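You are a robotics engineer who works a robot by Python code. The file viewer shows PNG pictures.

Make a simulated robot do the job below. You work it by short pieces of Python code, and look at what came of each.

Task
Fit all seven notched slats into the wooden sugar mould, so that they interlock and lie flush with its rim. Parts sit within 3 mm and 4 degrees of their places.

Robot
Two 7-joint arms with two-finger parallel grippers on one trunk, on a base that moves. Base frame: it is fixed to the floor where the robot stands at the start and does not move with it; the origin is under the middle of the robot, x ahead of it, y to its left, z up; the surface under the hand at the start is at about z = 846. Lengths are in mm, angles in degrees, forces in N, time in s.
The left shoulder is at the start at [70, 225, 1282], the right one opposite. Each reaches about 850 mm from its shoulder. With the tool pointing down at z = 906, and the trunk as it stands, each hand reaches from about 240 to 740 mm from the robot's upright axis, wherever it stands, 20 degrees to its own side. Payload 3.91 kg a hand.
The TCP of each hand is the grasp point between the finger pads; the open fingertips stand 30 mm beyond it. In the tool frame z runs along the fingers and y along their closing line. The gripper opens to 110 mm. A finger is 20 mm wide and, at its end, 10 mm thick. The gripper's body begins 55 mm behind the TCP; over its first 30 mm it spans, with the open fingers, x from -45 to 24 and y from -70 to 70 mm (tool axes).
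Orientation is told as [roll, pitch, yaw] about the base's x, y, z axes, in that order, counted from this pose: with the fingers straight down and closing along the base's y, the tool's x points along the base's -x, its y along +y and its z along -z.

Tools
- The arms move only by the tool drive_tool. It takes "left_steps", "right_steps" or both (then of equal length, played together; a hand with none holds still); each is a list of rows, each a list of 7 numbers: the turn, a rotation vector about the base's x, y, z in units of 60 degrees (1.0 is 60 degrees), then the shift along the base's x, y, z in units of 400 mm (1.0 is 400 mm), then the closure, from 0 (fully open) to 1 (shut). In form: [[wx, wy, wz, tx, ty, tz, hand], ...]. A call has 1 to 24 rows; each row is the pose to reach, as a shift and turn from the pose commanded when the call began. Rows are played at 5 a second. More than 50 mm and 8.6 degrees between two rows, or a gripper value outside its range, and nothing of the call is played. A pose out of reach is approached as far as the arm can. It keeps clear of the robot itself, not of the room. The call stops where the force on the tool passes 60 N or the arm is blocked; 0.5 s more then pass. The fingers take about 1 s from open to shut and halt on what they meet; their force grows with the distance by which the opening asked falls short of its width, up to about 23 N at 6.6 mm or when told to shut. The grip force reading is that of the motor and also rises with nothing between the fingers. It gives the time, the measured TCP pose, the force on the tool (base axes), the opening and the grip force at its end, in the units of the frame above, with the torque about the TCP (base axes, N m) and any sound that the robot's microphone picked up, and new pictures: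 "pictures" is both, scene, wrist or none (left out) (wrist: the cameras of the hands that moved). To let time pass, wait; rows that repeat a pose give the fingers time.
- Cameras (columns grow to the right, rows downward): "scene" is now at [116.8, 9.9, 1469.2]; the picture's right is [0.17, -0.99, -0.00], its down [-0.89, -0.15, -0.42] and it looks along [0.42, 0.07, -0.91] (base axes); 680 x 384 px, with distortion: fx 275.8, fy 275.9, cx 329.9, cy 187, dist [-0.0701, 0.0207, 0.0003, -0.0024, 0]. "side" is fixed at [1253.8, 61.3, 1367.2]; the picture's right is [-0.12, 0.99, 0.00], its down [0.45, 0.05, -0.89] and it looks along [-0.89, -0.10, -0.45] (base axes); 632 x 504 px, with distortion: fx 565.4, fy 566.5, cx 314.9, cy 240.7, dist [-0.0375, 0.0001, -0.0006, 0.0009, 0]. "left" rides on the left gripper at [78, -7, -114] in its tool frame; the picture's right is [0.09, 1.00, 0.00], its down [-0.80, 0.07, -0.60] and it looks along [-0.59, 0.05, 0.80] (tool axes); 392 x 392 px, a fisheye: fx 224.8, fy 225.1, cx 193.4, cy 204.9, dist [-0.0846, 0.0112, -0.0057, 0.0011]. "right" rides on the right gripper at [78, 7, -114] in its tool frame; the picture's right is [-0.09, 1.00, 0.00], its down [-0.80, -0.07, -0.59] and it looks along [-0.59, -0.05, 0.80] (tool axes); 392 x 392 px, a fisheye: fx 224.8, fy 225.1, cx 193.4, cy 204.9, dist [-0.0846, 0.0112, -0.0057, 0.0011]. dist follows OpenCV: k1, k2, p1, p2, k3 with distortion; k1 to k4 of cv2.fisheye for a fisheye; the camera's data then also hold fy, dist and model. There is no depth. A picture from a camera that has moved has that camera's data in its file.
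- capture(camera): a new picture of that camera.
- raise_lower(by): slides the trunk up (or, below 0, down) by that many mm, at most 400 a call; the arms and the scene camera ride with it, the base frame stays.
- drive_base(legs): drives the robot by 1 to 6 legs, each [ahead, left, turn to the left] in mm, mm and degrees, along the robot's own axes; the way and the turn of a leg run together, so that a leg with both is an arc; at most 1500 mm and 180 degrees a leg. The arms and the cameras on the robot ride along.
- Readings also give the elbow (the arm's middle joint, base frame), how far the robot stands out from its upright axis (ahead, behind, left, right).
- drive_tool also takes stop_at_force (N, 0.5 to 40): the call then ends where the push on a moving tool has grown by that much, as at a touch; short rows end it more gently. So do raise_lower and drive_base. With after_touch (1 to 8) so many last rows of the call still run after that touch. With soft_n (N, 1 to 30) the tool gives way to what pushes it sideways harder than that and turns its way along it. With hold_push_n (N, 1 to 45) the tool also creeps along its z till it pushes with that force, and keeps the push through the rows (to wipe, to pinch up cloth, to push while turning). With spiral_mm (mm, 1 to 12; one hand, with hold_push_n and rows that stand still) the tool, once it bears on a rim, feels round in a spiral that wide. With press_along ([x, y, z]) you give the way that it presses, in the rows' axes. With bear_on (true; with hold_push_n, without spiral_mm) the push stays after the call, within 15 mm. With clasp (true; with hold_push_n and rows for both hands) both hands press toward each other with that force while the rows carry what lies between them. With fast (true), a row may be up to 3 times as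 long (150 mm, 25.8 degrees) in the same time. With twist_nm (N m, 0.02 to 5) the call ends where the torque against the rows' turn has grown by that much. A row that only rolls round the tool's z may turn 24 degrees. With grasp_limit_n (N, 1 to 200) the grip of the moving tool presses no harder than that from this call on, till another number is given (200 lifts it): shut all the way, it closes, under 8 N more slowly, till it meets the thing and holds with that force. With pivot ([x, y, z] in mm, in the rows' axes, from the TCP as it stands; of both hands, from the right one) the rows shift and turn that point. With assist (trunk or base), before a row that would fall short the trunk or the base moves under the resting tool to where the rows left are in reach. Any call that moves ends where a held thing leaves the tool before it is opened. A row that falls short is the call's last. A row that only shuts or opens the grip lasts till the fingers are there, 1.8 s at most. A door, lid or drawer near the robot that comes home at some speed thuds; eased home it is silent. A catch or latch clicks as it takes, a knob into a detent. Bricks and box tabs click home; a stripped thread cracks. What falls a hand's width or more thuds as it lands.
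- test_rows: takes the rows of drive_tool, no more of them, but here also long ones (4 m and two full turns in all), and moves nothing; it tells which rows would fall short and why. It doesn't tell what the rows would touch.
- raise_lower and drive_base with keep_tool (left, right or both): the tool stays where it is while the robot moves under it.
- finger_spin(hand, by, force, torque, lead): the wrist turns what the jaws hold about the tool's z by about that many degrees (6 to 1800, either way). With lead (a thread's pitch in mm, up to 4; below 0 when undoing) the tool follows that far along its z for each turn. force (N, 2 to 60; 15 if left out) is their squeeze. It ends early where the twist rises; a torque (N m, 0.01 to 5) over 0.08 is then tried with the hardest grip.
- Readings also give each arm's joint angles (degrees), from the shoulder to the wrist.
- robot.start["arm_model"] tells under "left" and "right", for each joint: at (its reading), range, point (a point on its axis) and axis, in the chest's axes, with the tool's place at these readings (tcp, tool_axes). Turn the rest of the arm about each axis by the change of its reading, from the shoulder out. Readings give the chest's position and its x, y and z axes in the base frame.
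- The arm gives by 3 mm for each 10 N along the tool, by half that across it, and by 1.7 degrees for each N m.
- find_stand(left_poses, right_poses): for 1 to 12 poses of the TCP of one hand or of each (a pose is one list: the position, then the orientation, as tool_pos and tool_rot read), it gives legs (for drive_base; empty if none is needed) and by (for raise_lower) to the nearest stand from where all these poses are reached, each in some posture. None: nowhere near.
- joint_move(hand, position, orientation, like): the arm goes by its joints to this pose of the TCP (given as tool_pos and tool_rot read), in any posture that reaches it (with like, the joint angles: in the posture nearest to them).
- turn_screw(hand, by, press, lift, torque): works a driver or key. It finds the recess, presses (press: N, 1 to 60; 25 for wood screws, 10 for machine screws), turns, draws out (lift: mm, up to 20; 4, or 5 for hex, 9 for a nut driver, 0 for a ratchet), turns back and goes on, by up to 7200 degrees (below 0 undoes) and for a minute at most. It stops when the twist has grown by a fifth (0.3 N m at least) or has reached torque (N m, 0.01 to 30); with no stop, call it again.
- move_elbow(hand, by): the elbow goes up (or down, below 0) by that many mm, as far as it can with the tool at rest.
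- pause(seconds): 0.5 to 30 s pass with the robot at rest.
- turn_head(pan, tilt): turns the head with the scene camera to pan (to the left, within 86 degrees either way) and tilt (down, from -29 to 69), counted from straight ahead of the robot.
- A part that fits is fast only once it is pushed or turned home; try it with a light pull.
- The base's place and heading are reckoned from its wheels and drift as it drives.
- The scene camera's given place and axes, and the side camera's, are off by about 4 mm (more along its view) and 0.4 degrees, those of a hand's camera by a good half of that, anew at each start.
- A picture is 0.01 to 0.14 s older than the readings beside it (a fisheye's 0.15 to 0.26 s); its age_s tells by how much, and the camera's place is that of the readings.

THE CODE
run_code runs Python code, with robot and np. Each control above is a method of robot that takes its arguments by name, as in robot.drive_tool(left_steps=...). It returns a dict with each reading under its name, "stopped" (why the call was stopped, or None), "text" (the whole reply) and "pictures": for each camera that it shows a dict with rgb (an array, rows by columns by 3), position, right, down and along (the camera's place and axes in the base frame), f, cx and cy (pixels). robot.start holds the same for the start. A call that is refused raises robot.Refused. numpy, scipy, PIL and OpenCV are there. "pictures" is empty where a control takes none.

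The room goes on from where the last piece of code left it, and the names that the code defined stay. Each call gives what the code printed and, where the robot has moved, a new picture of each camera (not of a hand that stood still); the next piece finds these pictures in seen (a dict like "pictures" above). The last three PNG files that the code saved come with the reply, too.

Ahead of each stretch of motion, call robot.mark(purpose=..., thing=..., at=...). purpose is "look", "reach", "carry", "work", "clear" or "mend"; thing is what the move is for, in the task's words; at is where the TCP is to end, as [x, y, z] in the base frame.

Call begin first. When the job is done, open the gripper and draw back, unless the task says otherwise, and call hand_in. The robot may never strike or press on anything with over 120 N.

Request:
begin()

```text
The code runs in /workdir/runs/start0.
time: 0.0
left_tool_pos: [563.0, 195.8, 1198.3]
left_tool_rot: [0.0, 0.1, 0.0]
left_force: [-0.8, -0.2, -0.6]
left_wrist_torque: [0.0, 0.0, 0.03]
left_width: 110.2
left_finger_force: 0.0
left_joint angles: [130.9, 22.6, -126.5, 74.9, -83.7, 40.3, 132.3]
left_elbow: [290.5, 325.0, 1457.7]
right_tool_pos: [402.9, -185.9, 1170.5]
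right_tool_rot: [0.1, 0.0, 0.1]
right_force: [0.5, 0.1, 0.5]
right_wrist_torque: [0.02, -0.02, -0.02]
right_width: 110.1
right_finger_force: 0.1
right_joint angles: [-29.4, 140.5, 49.2, 121.8, -69.7, 38.4, 162.7]
right_elbow: [201.7, -402.9, 1485.8]
trunk travel left (down, up): [-777.0, 163.0]
robot x, y, heading: [-0.4, 3.5, 0.1]
stands out: [616.0, 265.0, 407.0, 482.0]
chest position: [4.5, -2.0, 1281.2]
chest axes: [[1.0, 0.0, -0.0041], [0.0, 1.0, 0.0002], [0.0041, -0.0002, 1.0]]
head pan, tilt: [9.5, 64.7]
at 0 s; pictures: scene, right, left, side
```

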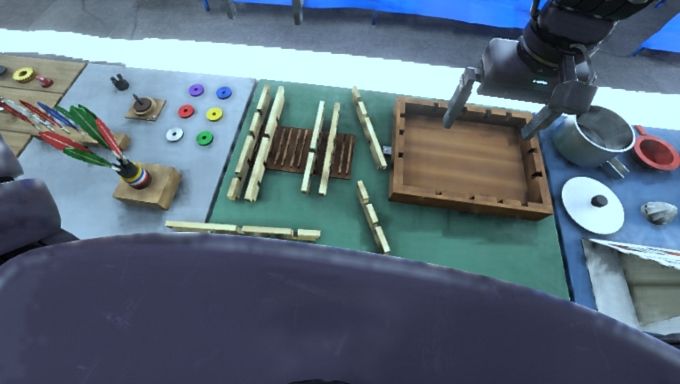

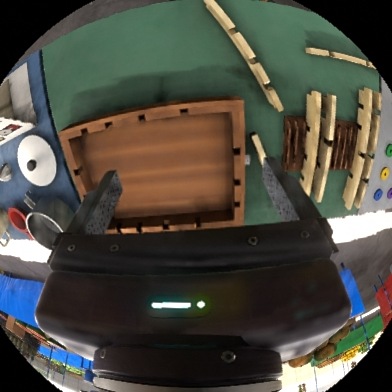

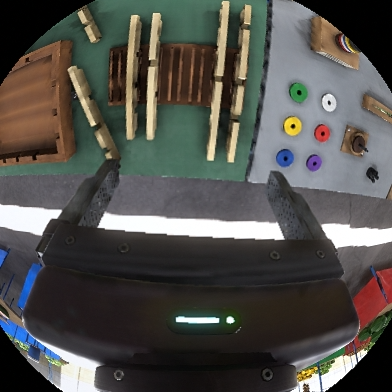

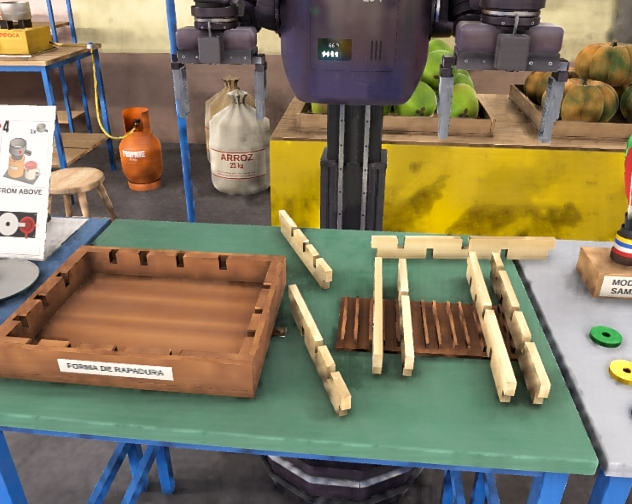

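```python
import cv2, os, json
from PIL import Image
print(robot.start.keys())
P=robot.start['pictures']
for k,v in P.items():
    print(k,{a:(b if a!='rgb' else b.shape) for a,b in v.items()})
print(robot.start['arm_model'])
def crop(pic,x0,y0,x1,y1,s,name):
    im=pic['rgb'] if isinstance(pic,dict) else pic
    c=cv2.resize(im[y0:y1,x0:x1],None,fx=s,fy=s,interpolation=cv2.INTER_CUBIC)
    Image.fromarray(c).save(name)
    return c
crop(P['side'],260,190,580,430,4,'a.png')
crop(P['side'],0,220,320,420,4,'b.png')
crop(P['scene'],150,70,570,270,3.5,'c.png')
```

```text
dict_keys(['stopped', 'text', 'time', 'left_tool_pos', 'left_tool_rot', 'left_force', 'left_wrist_torque', 'left_width', 'left_finger_force', 'left_joint angles', 'left_elbow', 'right_tool_pos', 'right_tool_rot', 'right_force', 'right_wrist_torque', 'right_width', 'right_finger_force', 'right_joint angles', 'right_elbow', 'trunk travel left (down, up)', 'robot x, y, heading', 'stands out', 'chest position', 'chest axes', 'head pan, tilt', 'pictures', 'arm_model'])
scene {'position': array([ 116.8,    9.9, 1469.2]), 'right': array([ 1.650e-01, -9.863e-01, -9.000e-04]), 'down': array([-0.8933, -0.1491, -0.424 ]), 'along': array([ 0.418 ,  0.0708, -0.9057]), 'f': 275.8, 'cx': 329.9, 'cy': 187.0, 'fy': 275.9, 'dist': array([-0.0701,  0.0207,  0.0003, -0.0024,  0.    ]), 'model': 'radial', 'age_s': 0.112, 'rgb': (384, 680, 3)}
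right {'position': array([ 325.7, -178.4, 1285.2]), 'right': array([8.820e-02, 9.961e-01, 3.000e-04]), 'down': array([ 0.8011, -0.0712,  0.5944]), 'along': array([ 0.592 , -0.0521, -0.8042]), 'f': 224.8, 'cx': 193.4, 'cy': 204.9, 'fy': 225.1, 'dist': array([-0.0846,  0.0112, -0.0057,  0.0011]), 'model': 'fisheye', 'age_s': 0.225, 'rgb': (392, 392, 3)}
left {'position': array([ 487.1,  189.8, 1312.7]), 'right': array([-8.710e-02,  9.962e-01,  2.000e-04]), 'down': array([0.801 , 0.0699, 0.5946]), 'along': array([ 0.5924,  0.052 , -0.804 ]), 'f': 224.8, 'cx': 193.4, 'cy': 204.9, 'fy': 225.1, 'dist': array([-0.0846,  0.0112, -0.0057,  0.0011]), 'model': 'fisheye', 'age_s': 0.229, 'rgb': (392, 392, 3)}
side {'position': array([1253.8,   61.3, 1367.2]), 'right': array([-0.1172,  0.9931,  0.    ]), 'down': array([ 0.4485,  0.0529, -0.8922]), 'along': array([-0.8861, -0.1045, -0.4516]), 'f': 565.4, 'cx': 314.9, 'cy': 240.7, 'fy': 566.5, 'dist': array([-0.0375,  0.0001, -0.0006,  0.0009,  0.    ]), 'model': 'radial', 'age_s': 0.106, 'rgb': (504, 632, 3)}
{'left': {'at': [130.94, 22.6, -126.49, 74.93, -83.72, 40.29, 132.31], 'range': [[-66.0, 170.0], [-23.0, 147.0], [-147.0, 147.0], [2.0, 144.0], [-84.0, 84.0], [-115.0, 115.0], [-172.0, 172.0]], 'point': [[64.7, 155.3, 0.4], [64.7, 225.3, 0.4], [127.3, 259.9, 55.1], [285.7, 325.8, 177.8], [519.1, 161.3, 168.7], [552.2, 197.1, 111.7], [552.6, 197.1, 56.7]], 'axis': [[0.0, -1.0, 0.0002], [-0.6583, 0.0002, 0.7527], [-0.6949, -0.3844, -0.6077], [0.3572, 0.5489, -0.7557], [-0.5088, -0.5642, -0.6503], [-0.7395, 0.6732, -0.0054], [-0.0072, 0.0002, 1.0]], 'slides': [False, False, False, False, False, False, False], 'tcp': [553.5, 197.1, -78.3], 'tool_axes': [[-1.0, 0.0001, -0.0072], [0.0001, 1.0, -0.0002], [0.0072, -0.0002, -1.0]]}, 'right':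 {'at': [-29.35, 140.53, 49.17, 121.76, -69.74, 38.43, 162.71], 'range': [[-66.0, 170.0], [-23.0, 147.0], [-147.0, 147.0], [2.0, 144.0], [-84.0, 84.0], [-115.0, 115.0], [-172.0, 172.0]], 'point': [[64.7, -154.7, 0.5], [64.7, -224.7, 0.5], [98.5, -281.9, 61.2], [193.5, -403.7, 204.9], [347.2, -171.5, 141.0], [392.1, -185.4, 82.6], [392.5, -185.5, 27.6]], 'axis': [[0.0, -1.0, 0.0002], [-0.8736, 0.0001, 0.4866], [0.3756, -0.6356, 0.6745], [-0.4589, 0.5048, 0.7312], [0.7432, -0.2329, 0.6272], [0.2979, 0.9546, 0.0015], [0.0073, -0.0007, -1.0]], 'slides': [False, False, False, False, False, False, False], 'tcp': [393.5, -185.6, -107.4], 'tool_axes': [[-1.0, 0.0007, -0.0073], [0.0007, 1.0, -0.0007], [0.0073, -0.0007, -1.0]]}}
at 0 s; pictures: a.png, b.png, c.png
```

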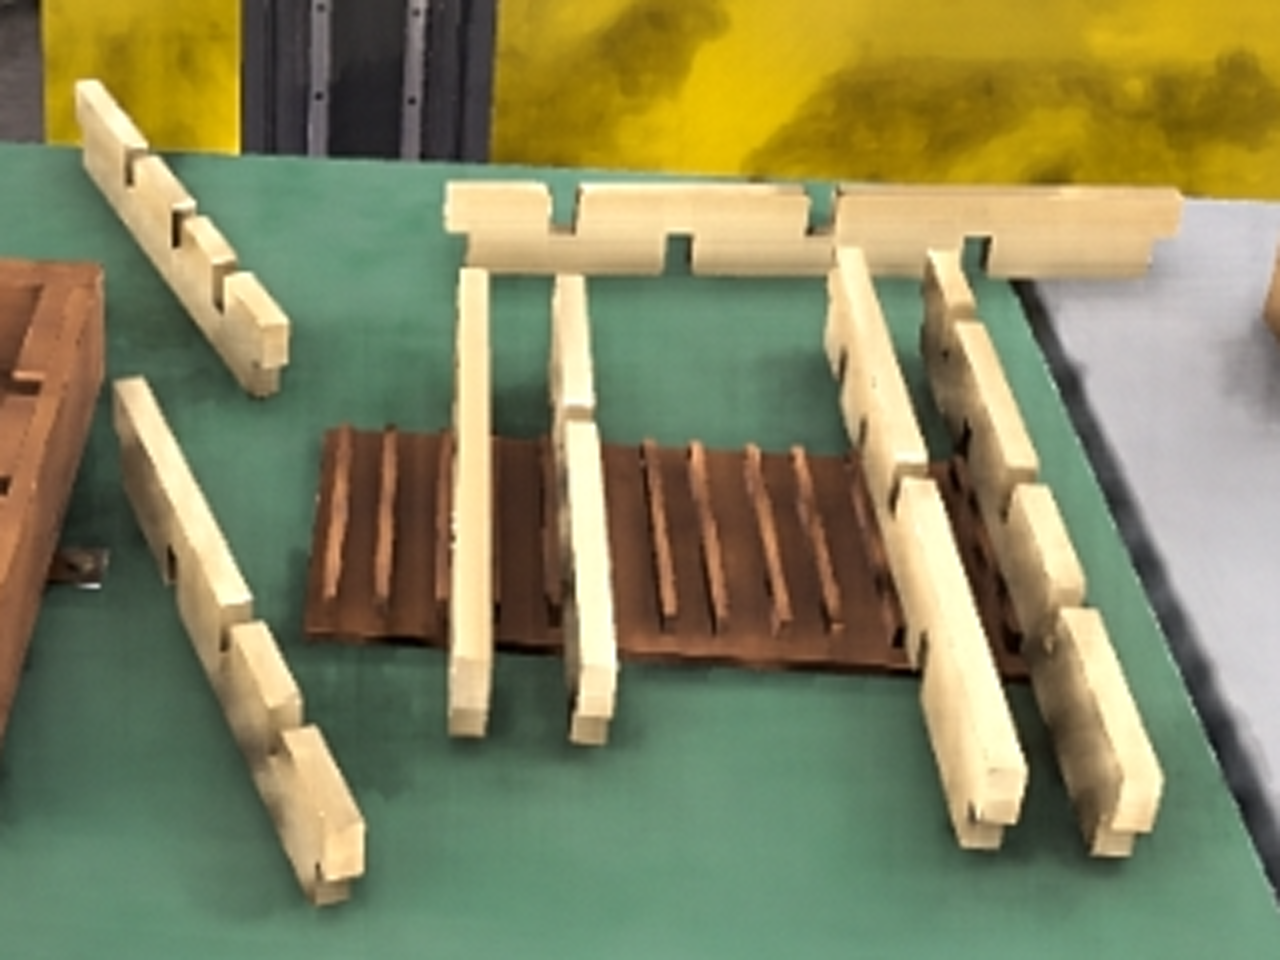

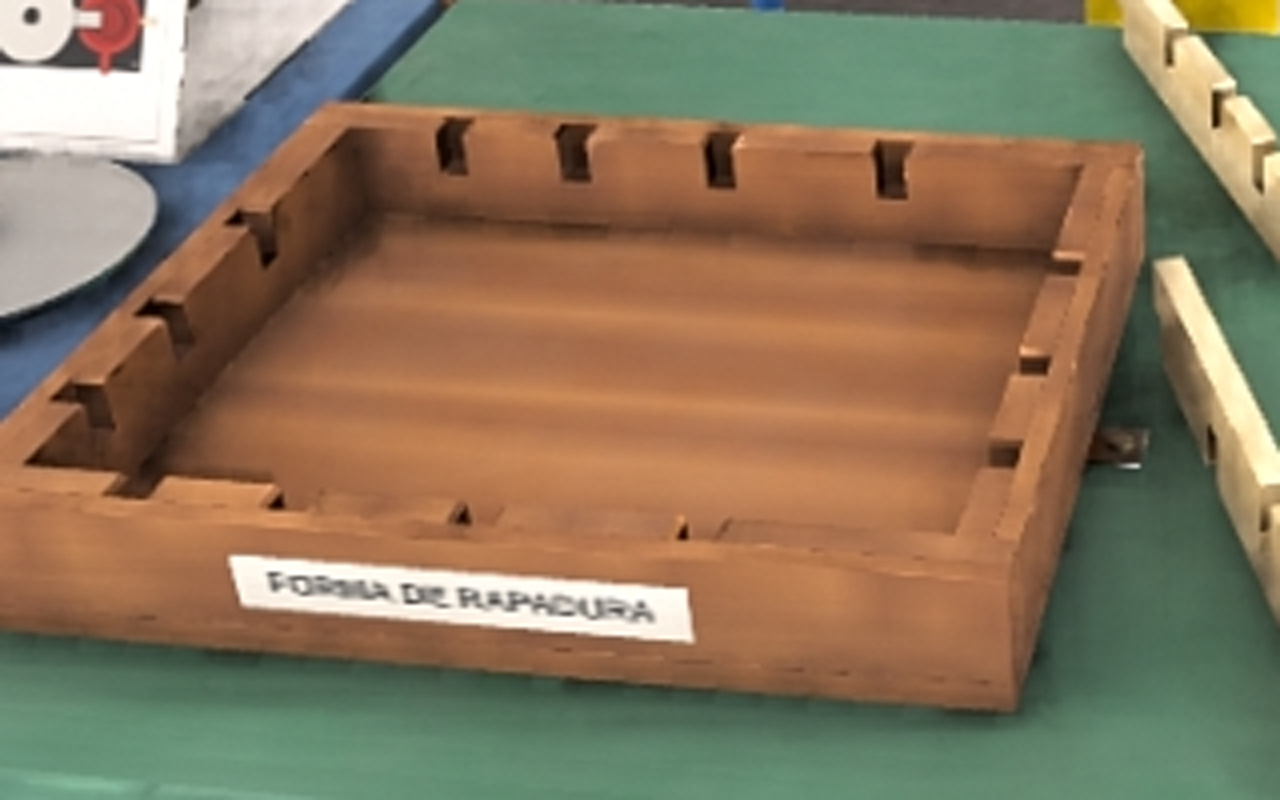

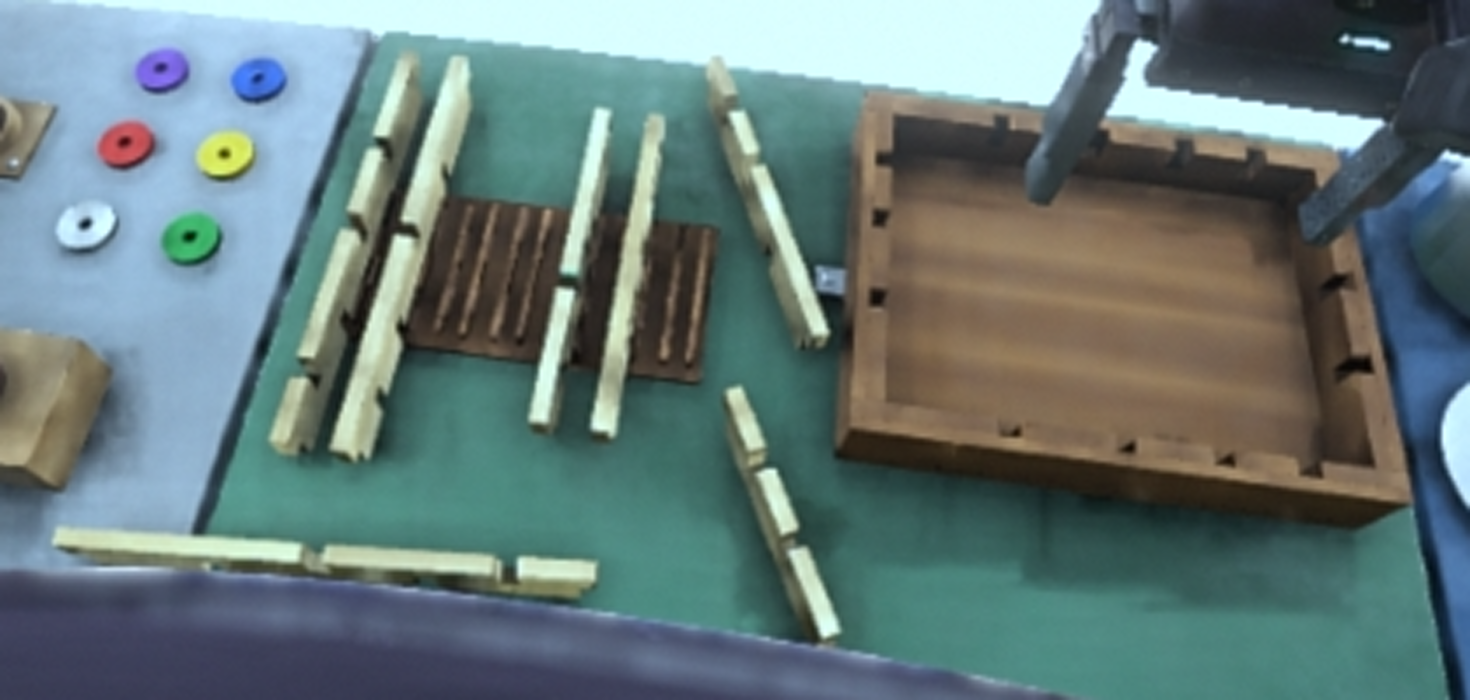

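```python
from scipy.spatial.transform import Rotation as Rot
from scipy.optimize import least_squares
def camR(p): 
    R=np.array([p['right'],p['down'],p['along']],float)
    u,s,vt=np.linalg.svd(R); return u@vt
def proj(p,X):
    X=np.atleast_2d(np.array(X,float))
    c=(X-p['position'])@camR(p).T
    d=p['dist']
    if p['model']=='fisheye':
        r=np.hypot(c[:,0],c[:,1]); th=np.arctan2(r,c[:,2])
        td=th*(1+d[0]*th**2+d[1]*th**4+d[2]*th**6+d[3]*th**8)
        s=td/np.maximum(r,1e-9)
        x=c[:,0]*s;y=c[:,1]*s
    else:
        a=c[:,0]/c[:,2];b=c[:,1]/c[:,2];r2=a*a+b*b
        k=1+d[0]*r2+d[1]*r2**2+d[4]*r2**3
        x=a*k+2*d[2]*a*b+d[3]*(r2+2*a*a); y=b*k+d[2]*(r2+2*b*b)+2*d[3]*a*b
    return np.stack([p['f']*x+p['cx'],p['fy']*y+p['cy']],1)
def ray(p,uv):
    uv=np.atleast_2d(np.array(uv,float))
    K=np.array([[p['f'],0,p['cx']],[0,p['fy'],p['cy']],[0,0,1]])
    if p['model']=='fisheye':
        x=(uv[:,0]-p['cx'])/p['f'];y=(uv[:,1]-p['cy'])/p['fy'];td=np.hypot(x,y);th=td.copy();d=p['dist']
        for i in range(20):
            f=th*(1+d[0]*th**2+d[1]*th**4+d[2]*th**6+d[3]*th**8)-td
            th-=f/(1+3*d[0]*th**2+5*d[1]*th**4+7*d[2]*th**6+9*d[3]*th**8)
        s=np.sin(th)/np.maximum(td,1e-9)
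        v=np.stack([x*s,y*s,np.cos(th)],1)
    else:
        n=cv2.undistortPointsIter(uv.reshape(-1,1,2),K,np.array(p['dist']),None,None,(3,100,1e-9)).reshape(-1,2)
        v=np.c_[n,np.ones(len(n))]; v/=np.linalg.norm(v,axis=1)[:,None]
    return v@camR(p)
def onz(p,uv,z):
    r=ray(p,uv); t=(z-p['position'][2])/r[:,2]
    return p['position']+r*t[:,None]
def tri(obs):
    A=np.zeros((3,3));b=np.zeros(3)
    for p,uv in obs:
        r=ray(p,uv)[0];M=np.eye(3)-np.outer(r,r);A+=M;b+=M@p['position']
    X=np.linalg.solve(A,b)
    return X,[np.round(proj(p,X)[0]-uv,1) for p,uv in obs]
np.set_printoptions(precision=2,suppress=True,linewidth=160)
r=robot.capture(camera='side'); print(r.keys()); print(r['text'])
a=r['pictures']['side']['rgb'].astype(float); print(np.abs(a-P['side']['rgb']).mean())
crop(P['right'],40,0,392,250,4,'a.png')
crop(P['left'],0,0,280,190,5,'b.png')
```

```text
dict_keys(['stopped', 'text', 'taken', 'pictures'])
taken
0.8043793114995647
at 0 s; pictures: a.png, b.png
```

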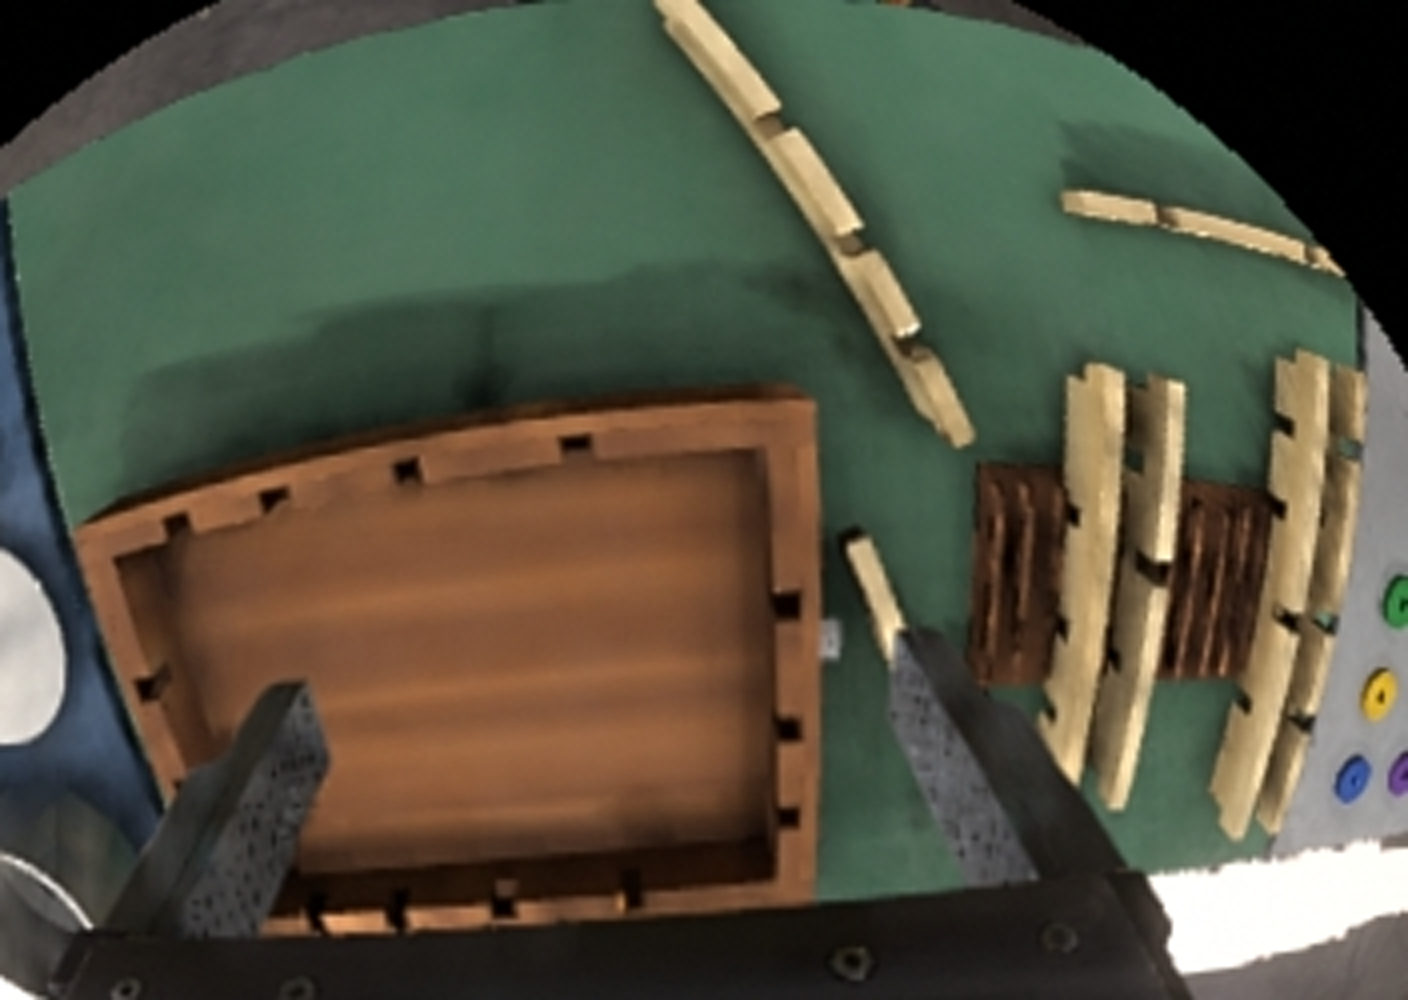

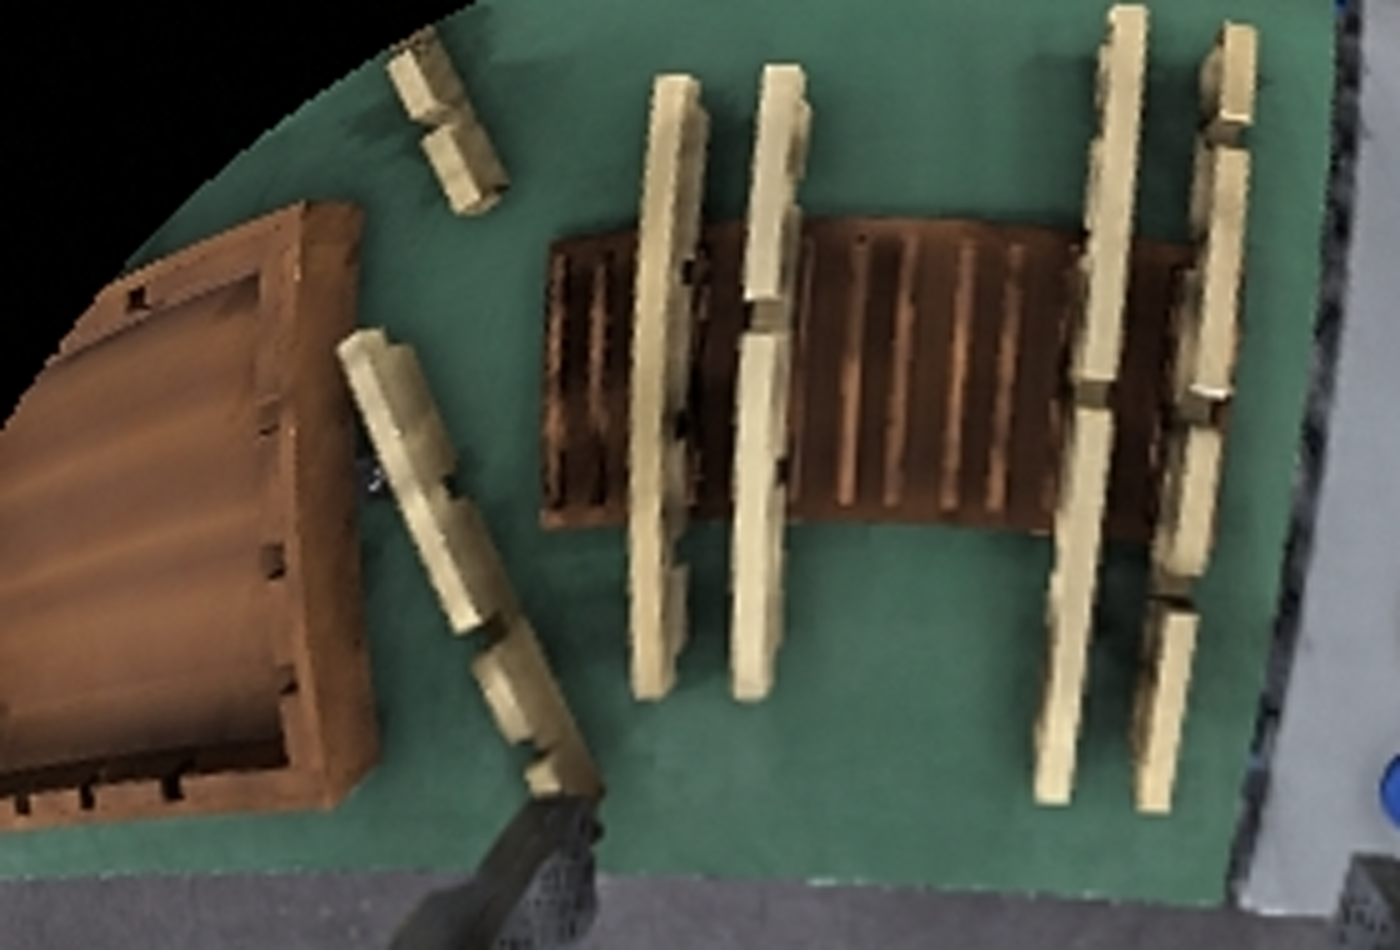

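```python
def px(off,s): return lambda x,y: np.array([off[0]+(x+.5)/s-.5,off[1]+(y+.5)/s-.5])
sa=px((260,190),4); sb=px((0,220),4); sc=px((150,70),3.5); ri=px((40,0),4); le=px((0,0),5)
S,C,R_,L_=P['side'],P['scene'],P['right'],P['left']
pts={
'near+y':[(S,sb(1142,146)),(C,sc(850,428)),(R_,ri(815,400)),(L_,le(305,203))],
'far+y':[(S,sb(1012,570)),(C,sc(866,90)),(L_,le(330,808))],
'near-y':[(S,sb(330,101)),(C,sc(1410,500)),(R_,ri(75,530))],
'far+y bot':[(S,sb(1015,712)),(L_,le(380,760))],
'in near+y':[(S,sb(1082,166)),(C,sc(885,402)),(R_,ri(768,448)),(L_,le(260,272))],
'in near-y':[(S,sb(348,128)),(C,sc(1373,467)),(R_,ri(117,558))],
'in far+y':[(S,sb(955,537)),(C,sc(893,114)),(L_,le(286,765))],
'in far-y':[(S,sb(25,464)),(C,sc(1315,172))],
'A near':[(S,sa(473,269)),(C,sc(603,430)),(R_,ri(1105,366)),(L_,le(675,75))],
'A far':[(S,sa(470,660)),(C,sc(655,115)),(L_,le(652,697))],
'B near':[(S,sa(570,275)),(C,sc(541,422)),(R_,ri(1173,380)),(L_,le(783,66))],
'B far':[(S,sa(598,665)),(C,sc(603,109)),(L_,le(750,699))],
'C near':[(S,sa(850,249)),(C,sc(345,450)),(L_,le(1130,6))],
'C far':[(S,sa(1005,770)),(C,sc(458,57)),(L_,le(1053,803))],
'D near':[(S,sa(943,251)),(C,sc(282,442)),(L_,le(1242,25))],
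'D far':[(S,sa(1142,780)),(C,sc(407,53)),(L_,le(1155,811))],
'E near':[(S,sa(128,379)),(C,sc(820,335)),(R_,ri(856,541)),(L_,le(350,340))],
'E far':[(S,sa(346,823)),(C,sc(715,60))],
'F far':[(S,sa(274,322)),(C,sc(733,390)),(R_,ri(964,443)),(L_,le(470,211))],
'G -y':[(S,sa(446,186)),(C,sc(597,571)),(R_,ri(1075,198))],
'G +y':[(S,sa(1181,193)),(C,sc(56,537))],
}
for k,o in pts.items(): print(k,*tri(o))
```

```text
near+y [393.84 -93.06 894.36] [array([-0.2,  0.6]), array([1.8, 0.1]), array([1.6, 0.9]), array([ 0.8, -1. ])]
far+y [688.66 -85.57 899.34] [array([ 0.6, -0.1]), array([ 1.4, -1.1]), array([ 1.3, -1.3])]
near-y [ 400.82 -464.49  897.55] [array([1.1, 0.5]), array([2.1, 0.5]), array([0.9, 0.5])]
far+y bot [692.52 -88.58 843.31] [array([-0.9, -0.5]), array([ 0.5, -0. ])]
in near+y [ 418.6  -115.34  894.56] [array([-0.3,  1.6]), array([ 2.1, -0.6]), array([1.6, 1.9]), array([ 1. , -2.7])]
in near-y [ 422.71 -444.21  895.68] [array([1.6, 0.9]), array([2. , 0.1]), array([0.4, 0.4])]
in far+y [ 668.8  -109.29  896.27] [array([ 0.6, -0.9]), array([ 1.8, -0.6]), array([ 1.7, -0.6])]
in far-y [ 673.34 -439.91  895.22] [array([1.9, 1.2]), array([ 1.2, -0.4])]
A near [366.46  67.65 886.02] [array([-0.8,  1.7]), array([1.4, 1.3]), array([2.9, 1.6]), array([-0.3, -0.6])]
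A far [641.64  75.17 889.11] [array([1.5, 0.1]), array([ 1.4, -0.5]), array([ 0.8, -0.9])]
B near [366.27 110.48 886.68] [array([-0.7,  1.2]), array([0.9, 0.7]), array([1.7, 1.1]), array([ 0.1, -0.5])]
B far [640.71 116.9  889.89] [array([1. , 0.2]), array([ 1.1, -0.7]), array([ 0.9, -1.1])]
C near [326.36 236.37 888.35] [array([-0.9,  0.2]), array([-0.4, -0.2]), array([0.3, 0. ])]
C far [677.96 243.31 888.75] [array([1.2, 0.3]), array([ 1.1, -0.8]), array([ 0.8, -1.4])]
D near [324.87 278.69 888.96] [array([-0.4,  0.3]), array([-0.2, -0.2]), array([ 0.1, -0.2])]
D far [677.01 286.31 887.77] [array([1.6, 0.4]), array([ 1.1, -0.9]), array([ 0.6, -1.6])]
E near [468.2  -70.12 881.93] [array([-0.1,  1.2]), array([2., 0.]), array([2., 1.]), array([ 0.6, -1.4])]
E far [714.55  38.38 879.64] [array([1.3, 0.1]), array([0.6, 0.1])]
F far [416.04 -14.59 881.74] [array([0.1, 1.8]), array([ 1.9, -0.2]), array([1.8, 1.1]), array([ 0.5, -1.8])]
G -y [273.4   54.05 881.72] [array([-0.3,  1. ]), array([1.8, 1.3]), array([2.6, 0.9])]
G +y [237.93 406.56 882.83] [array([-0.1,  0.1]), array([-0.1, -0. ])]
at 0 s; pictures: none, as the robot has not moved
```

```python
pk={
'n1':[(S,sb(896,143)),(C,sc(1010,431)),(R_,ri(576,442)),(L_,le(139,297))],
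'n2':[(S,sb(723,135)),(C,sc(1128,447)),(R_,ri(407,468))],
'n3':[(S,sb(577,129)),(C,sc(1226,460)),(R_,ri(274,497))],
'n4':[(S,sb(455,123)),(C,sc(1311,470)),(R_,ri(176,524))],
'l1':[(S,sb(1068,258)),(C,sc(876,297)),(R_,ri(787,604)),(L_,le(266,417))],
'l2':[(S,sb(1036,360)),(C,sc(879,216)),(R_,ri(788,728)),(L_,le(272,563))],
'l3':[(S,sb(1003,452)),(C,sc(884,159)),(R_,ri(788,817)),(L_,le(286,679))],
'r1':[(S,sb(250,218)),(C,sc(1358,365)),(R_,ri(148,688))],
'r2':[(S,sb(160,308)),(C,sc(1340,280))],
'r3':[(S,sb(80,393))],
'f1':[(S,sb(705,527)),(C,sc(1002,121)),(L_,le(170,790))],
'f2':[(S,sb(484,513)),(L_,le(84,801))],
}
for k,o in pk.items(): print(k,tri(o)[0] if len(o)>1 else '',[onz(p,uv,896)[0,:2] for p,uv in o])
def sideview(p,a,b,zt,name=None,off=0,s=3,m=15):
    a=np.array(a,float);b=np.array(b,float);L=np.linalg.norm(b-a);d=(b-a)/L;n=np.array([-d[1],d[0]])
    if np.dot(p['position'][:2]-a,n)<0:n=-n
    u=np.arange(-m,L+m,1/s);z=np.arange(zt+10,zt-50,-1/s)
    U,Z=np.meshgrid(u,z);XY=a+U[...,None]*d+n*off
    uv=proj(p,np.c_[XY.reshape(-1,2),Z.ravel()]).reshape(*U.shape,2).astype(np.float32)
    im=cv2.remap(p['rgb'],uv[...,0],uv[...,1],cv2.INTER_CUBIC)
    for t in range(0,int(L)+1,10):
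        cv2.line(im,(int((t+m)*s),0),(int((t+m)*s),12 if t%50==0 else 5),(255,0,0),1)
        if t%50==0: cv2.putText(im,str(t),(int((t+m)*s)+2,22),0,0.4,(255,0,0))
    return im
def vst(l):
    w=max(i.shape[1] for i in l)
    return np.vstack([np.pad(i,((0,4),(0,w-i.shape[1]),(0,0))) for i in l])
Fn=onz(S,sa(87,81),882)[0];print(Fn)
ends={'A':([366.5,67.6],[641,75.2],888),'B':([366.3,110.5],[640.7,116.9],888),'C':([326.4,236.4],[678,243.3],888),'D':([324.9,278.7],[677,286.3],888),
'E':([468.2,-70.1],[714.5,38.4],882),'F':(Fn[:2],[416,-14.6],882),'G':([273.4,54],[237.9,406.6],882)}
Image.fromarray(vst([sideview(R_,*ends[k],off=6) for k in 'ABCD']+[sideview(S,*ends[k],off=6) for k in 'CD'])).save('a.png')
Image.fromarray(vst([sideview(L_,*ends['E'],off=6)]+[sideview(S,*ends[k],off=6) for k in 'EFG']+[sideview(C,*ends[k],off=6) for k in 'CD'])).save('b.png')
```

```text
n1 [ 409.01 -198.98  895.7 ] [array([ 404.73, -200.44]), array([ 407.96, -193.7 ]), array([ 406.27, -202.51]), array([ 412.77, -199.16])]
n2 [ 408.93 -276.5   896.39] [array([ 406.57, -278.68]), array([ 409.34, -272.29]), array([ 408.21, -279.2 ])]
n3 [ 410.79 -343.21  896.09] [array([ 408.87, -345.5 ]), array([ 410.73, -338.07]), array([ 410.04, -346.33])]
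n4 [ 412.58 -399.88  896.73] [array([ 409.94, -402.5 ]), array([ 412.91, -395.65]), array([ 411.89, -403.21])]
l1 [ 495.71 -106.26  896.68] [array([ 491.21, -106.63]), array([496.12, -99.87]), array([ 492.41, -111.41]), array([ 498.98, -109.57])]
l2 [ 566.13 -105.16  895.7 ] [array([ 564.42, -104.44]), array([566.22, -98.41]), array([ 561.34, -110.69]), array([ 569.57, -109.16])]
l3 [ 622.8  -105.02  894.57] [array([ 622.23, -104.16]), array([620.1 , -99.59]), array([ 617.79, -109.55]), array([ 626.71, -107.56])]
r1 [ 501.39 -448.76  894.59] [array([ 501.04, -451.54]), array([ 499.99, -441.11]), array([ 499.4 , -450.49])]
r2 [ 573.94 -445.31  895.4 ] [array([ 571.  , -451.16]), array([ 570.69, -439.22])]
r3  [array([ 629.05, -449.06])]
f1 [ 676.93 -193.    898.18] [array([ 675.58, -193.95]), array([ 674.77, -189.73]), array([ 680.59, -201.14])]
f2 [ 681.06 -270.18  900.65] [array([ 677.66, -270.81]), array([ 683.6, -278.7])]
[ 166.09 -138.92  882.  ]
at 0 s; pictures: a.png, b.png
```

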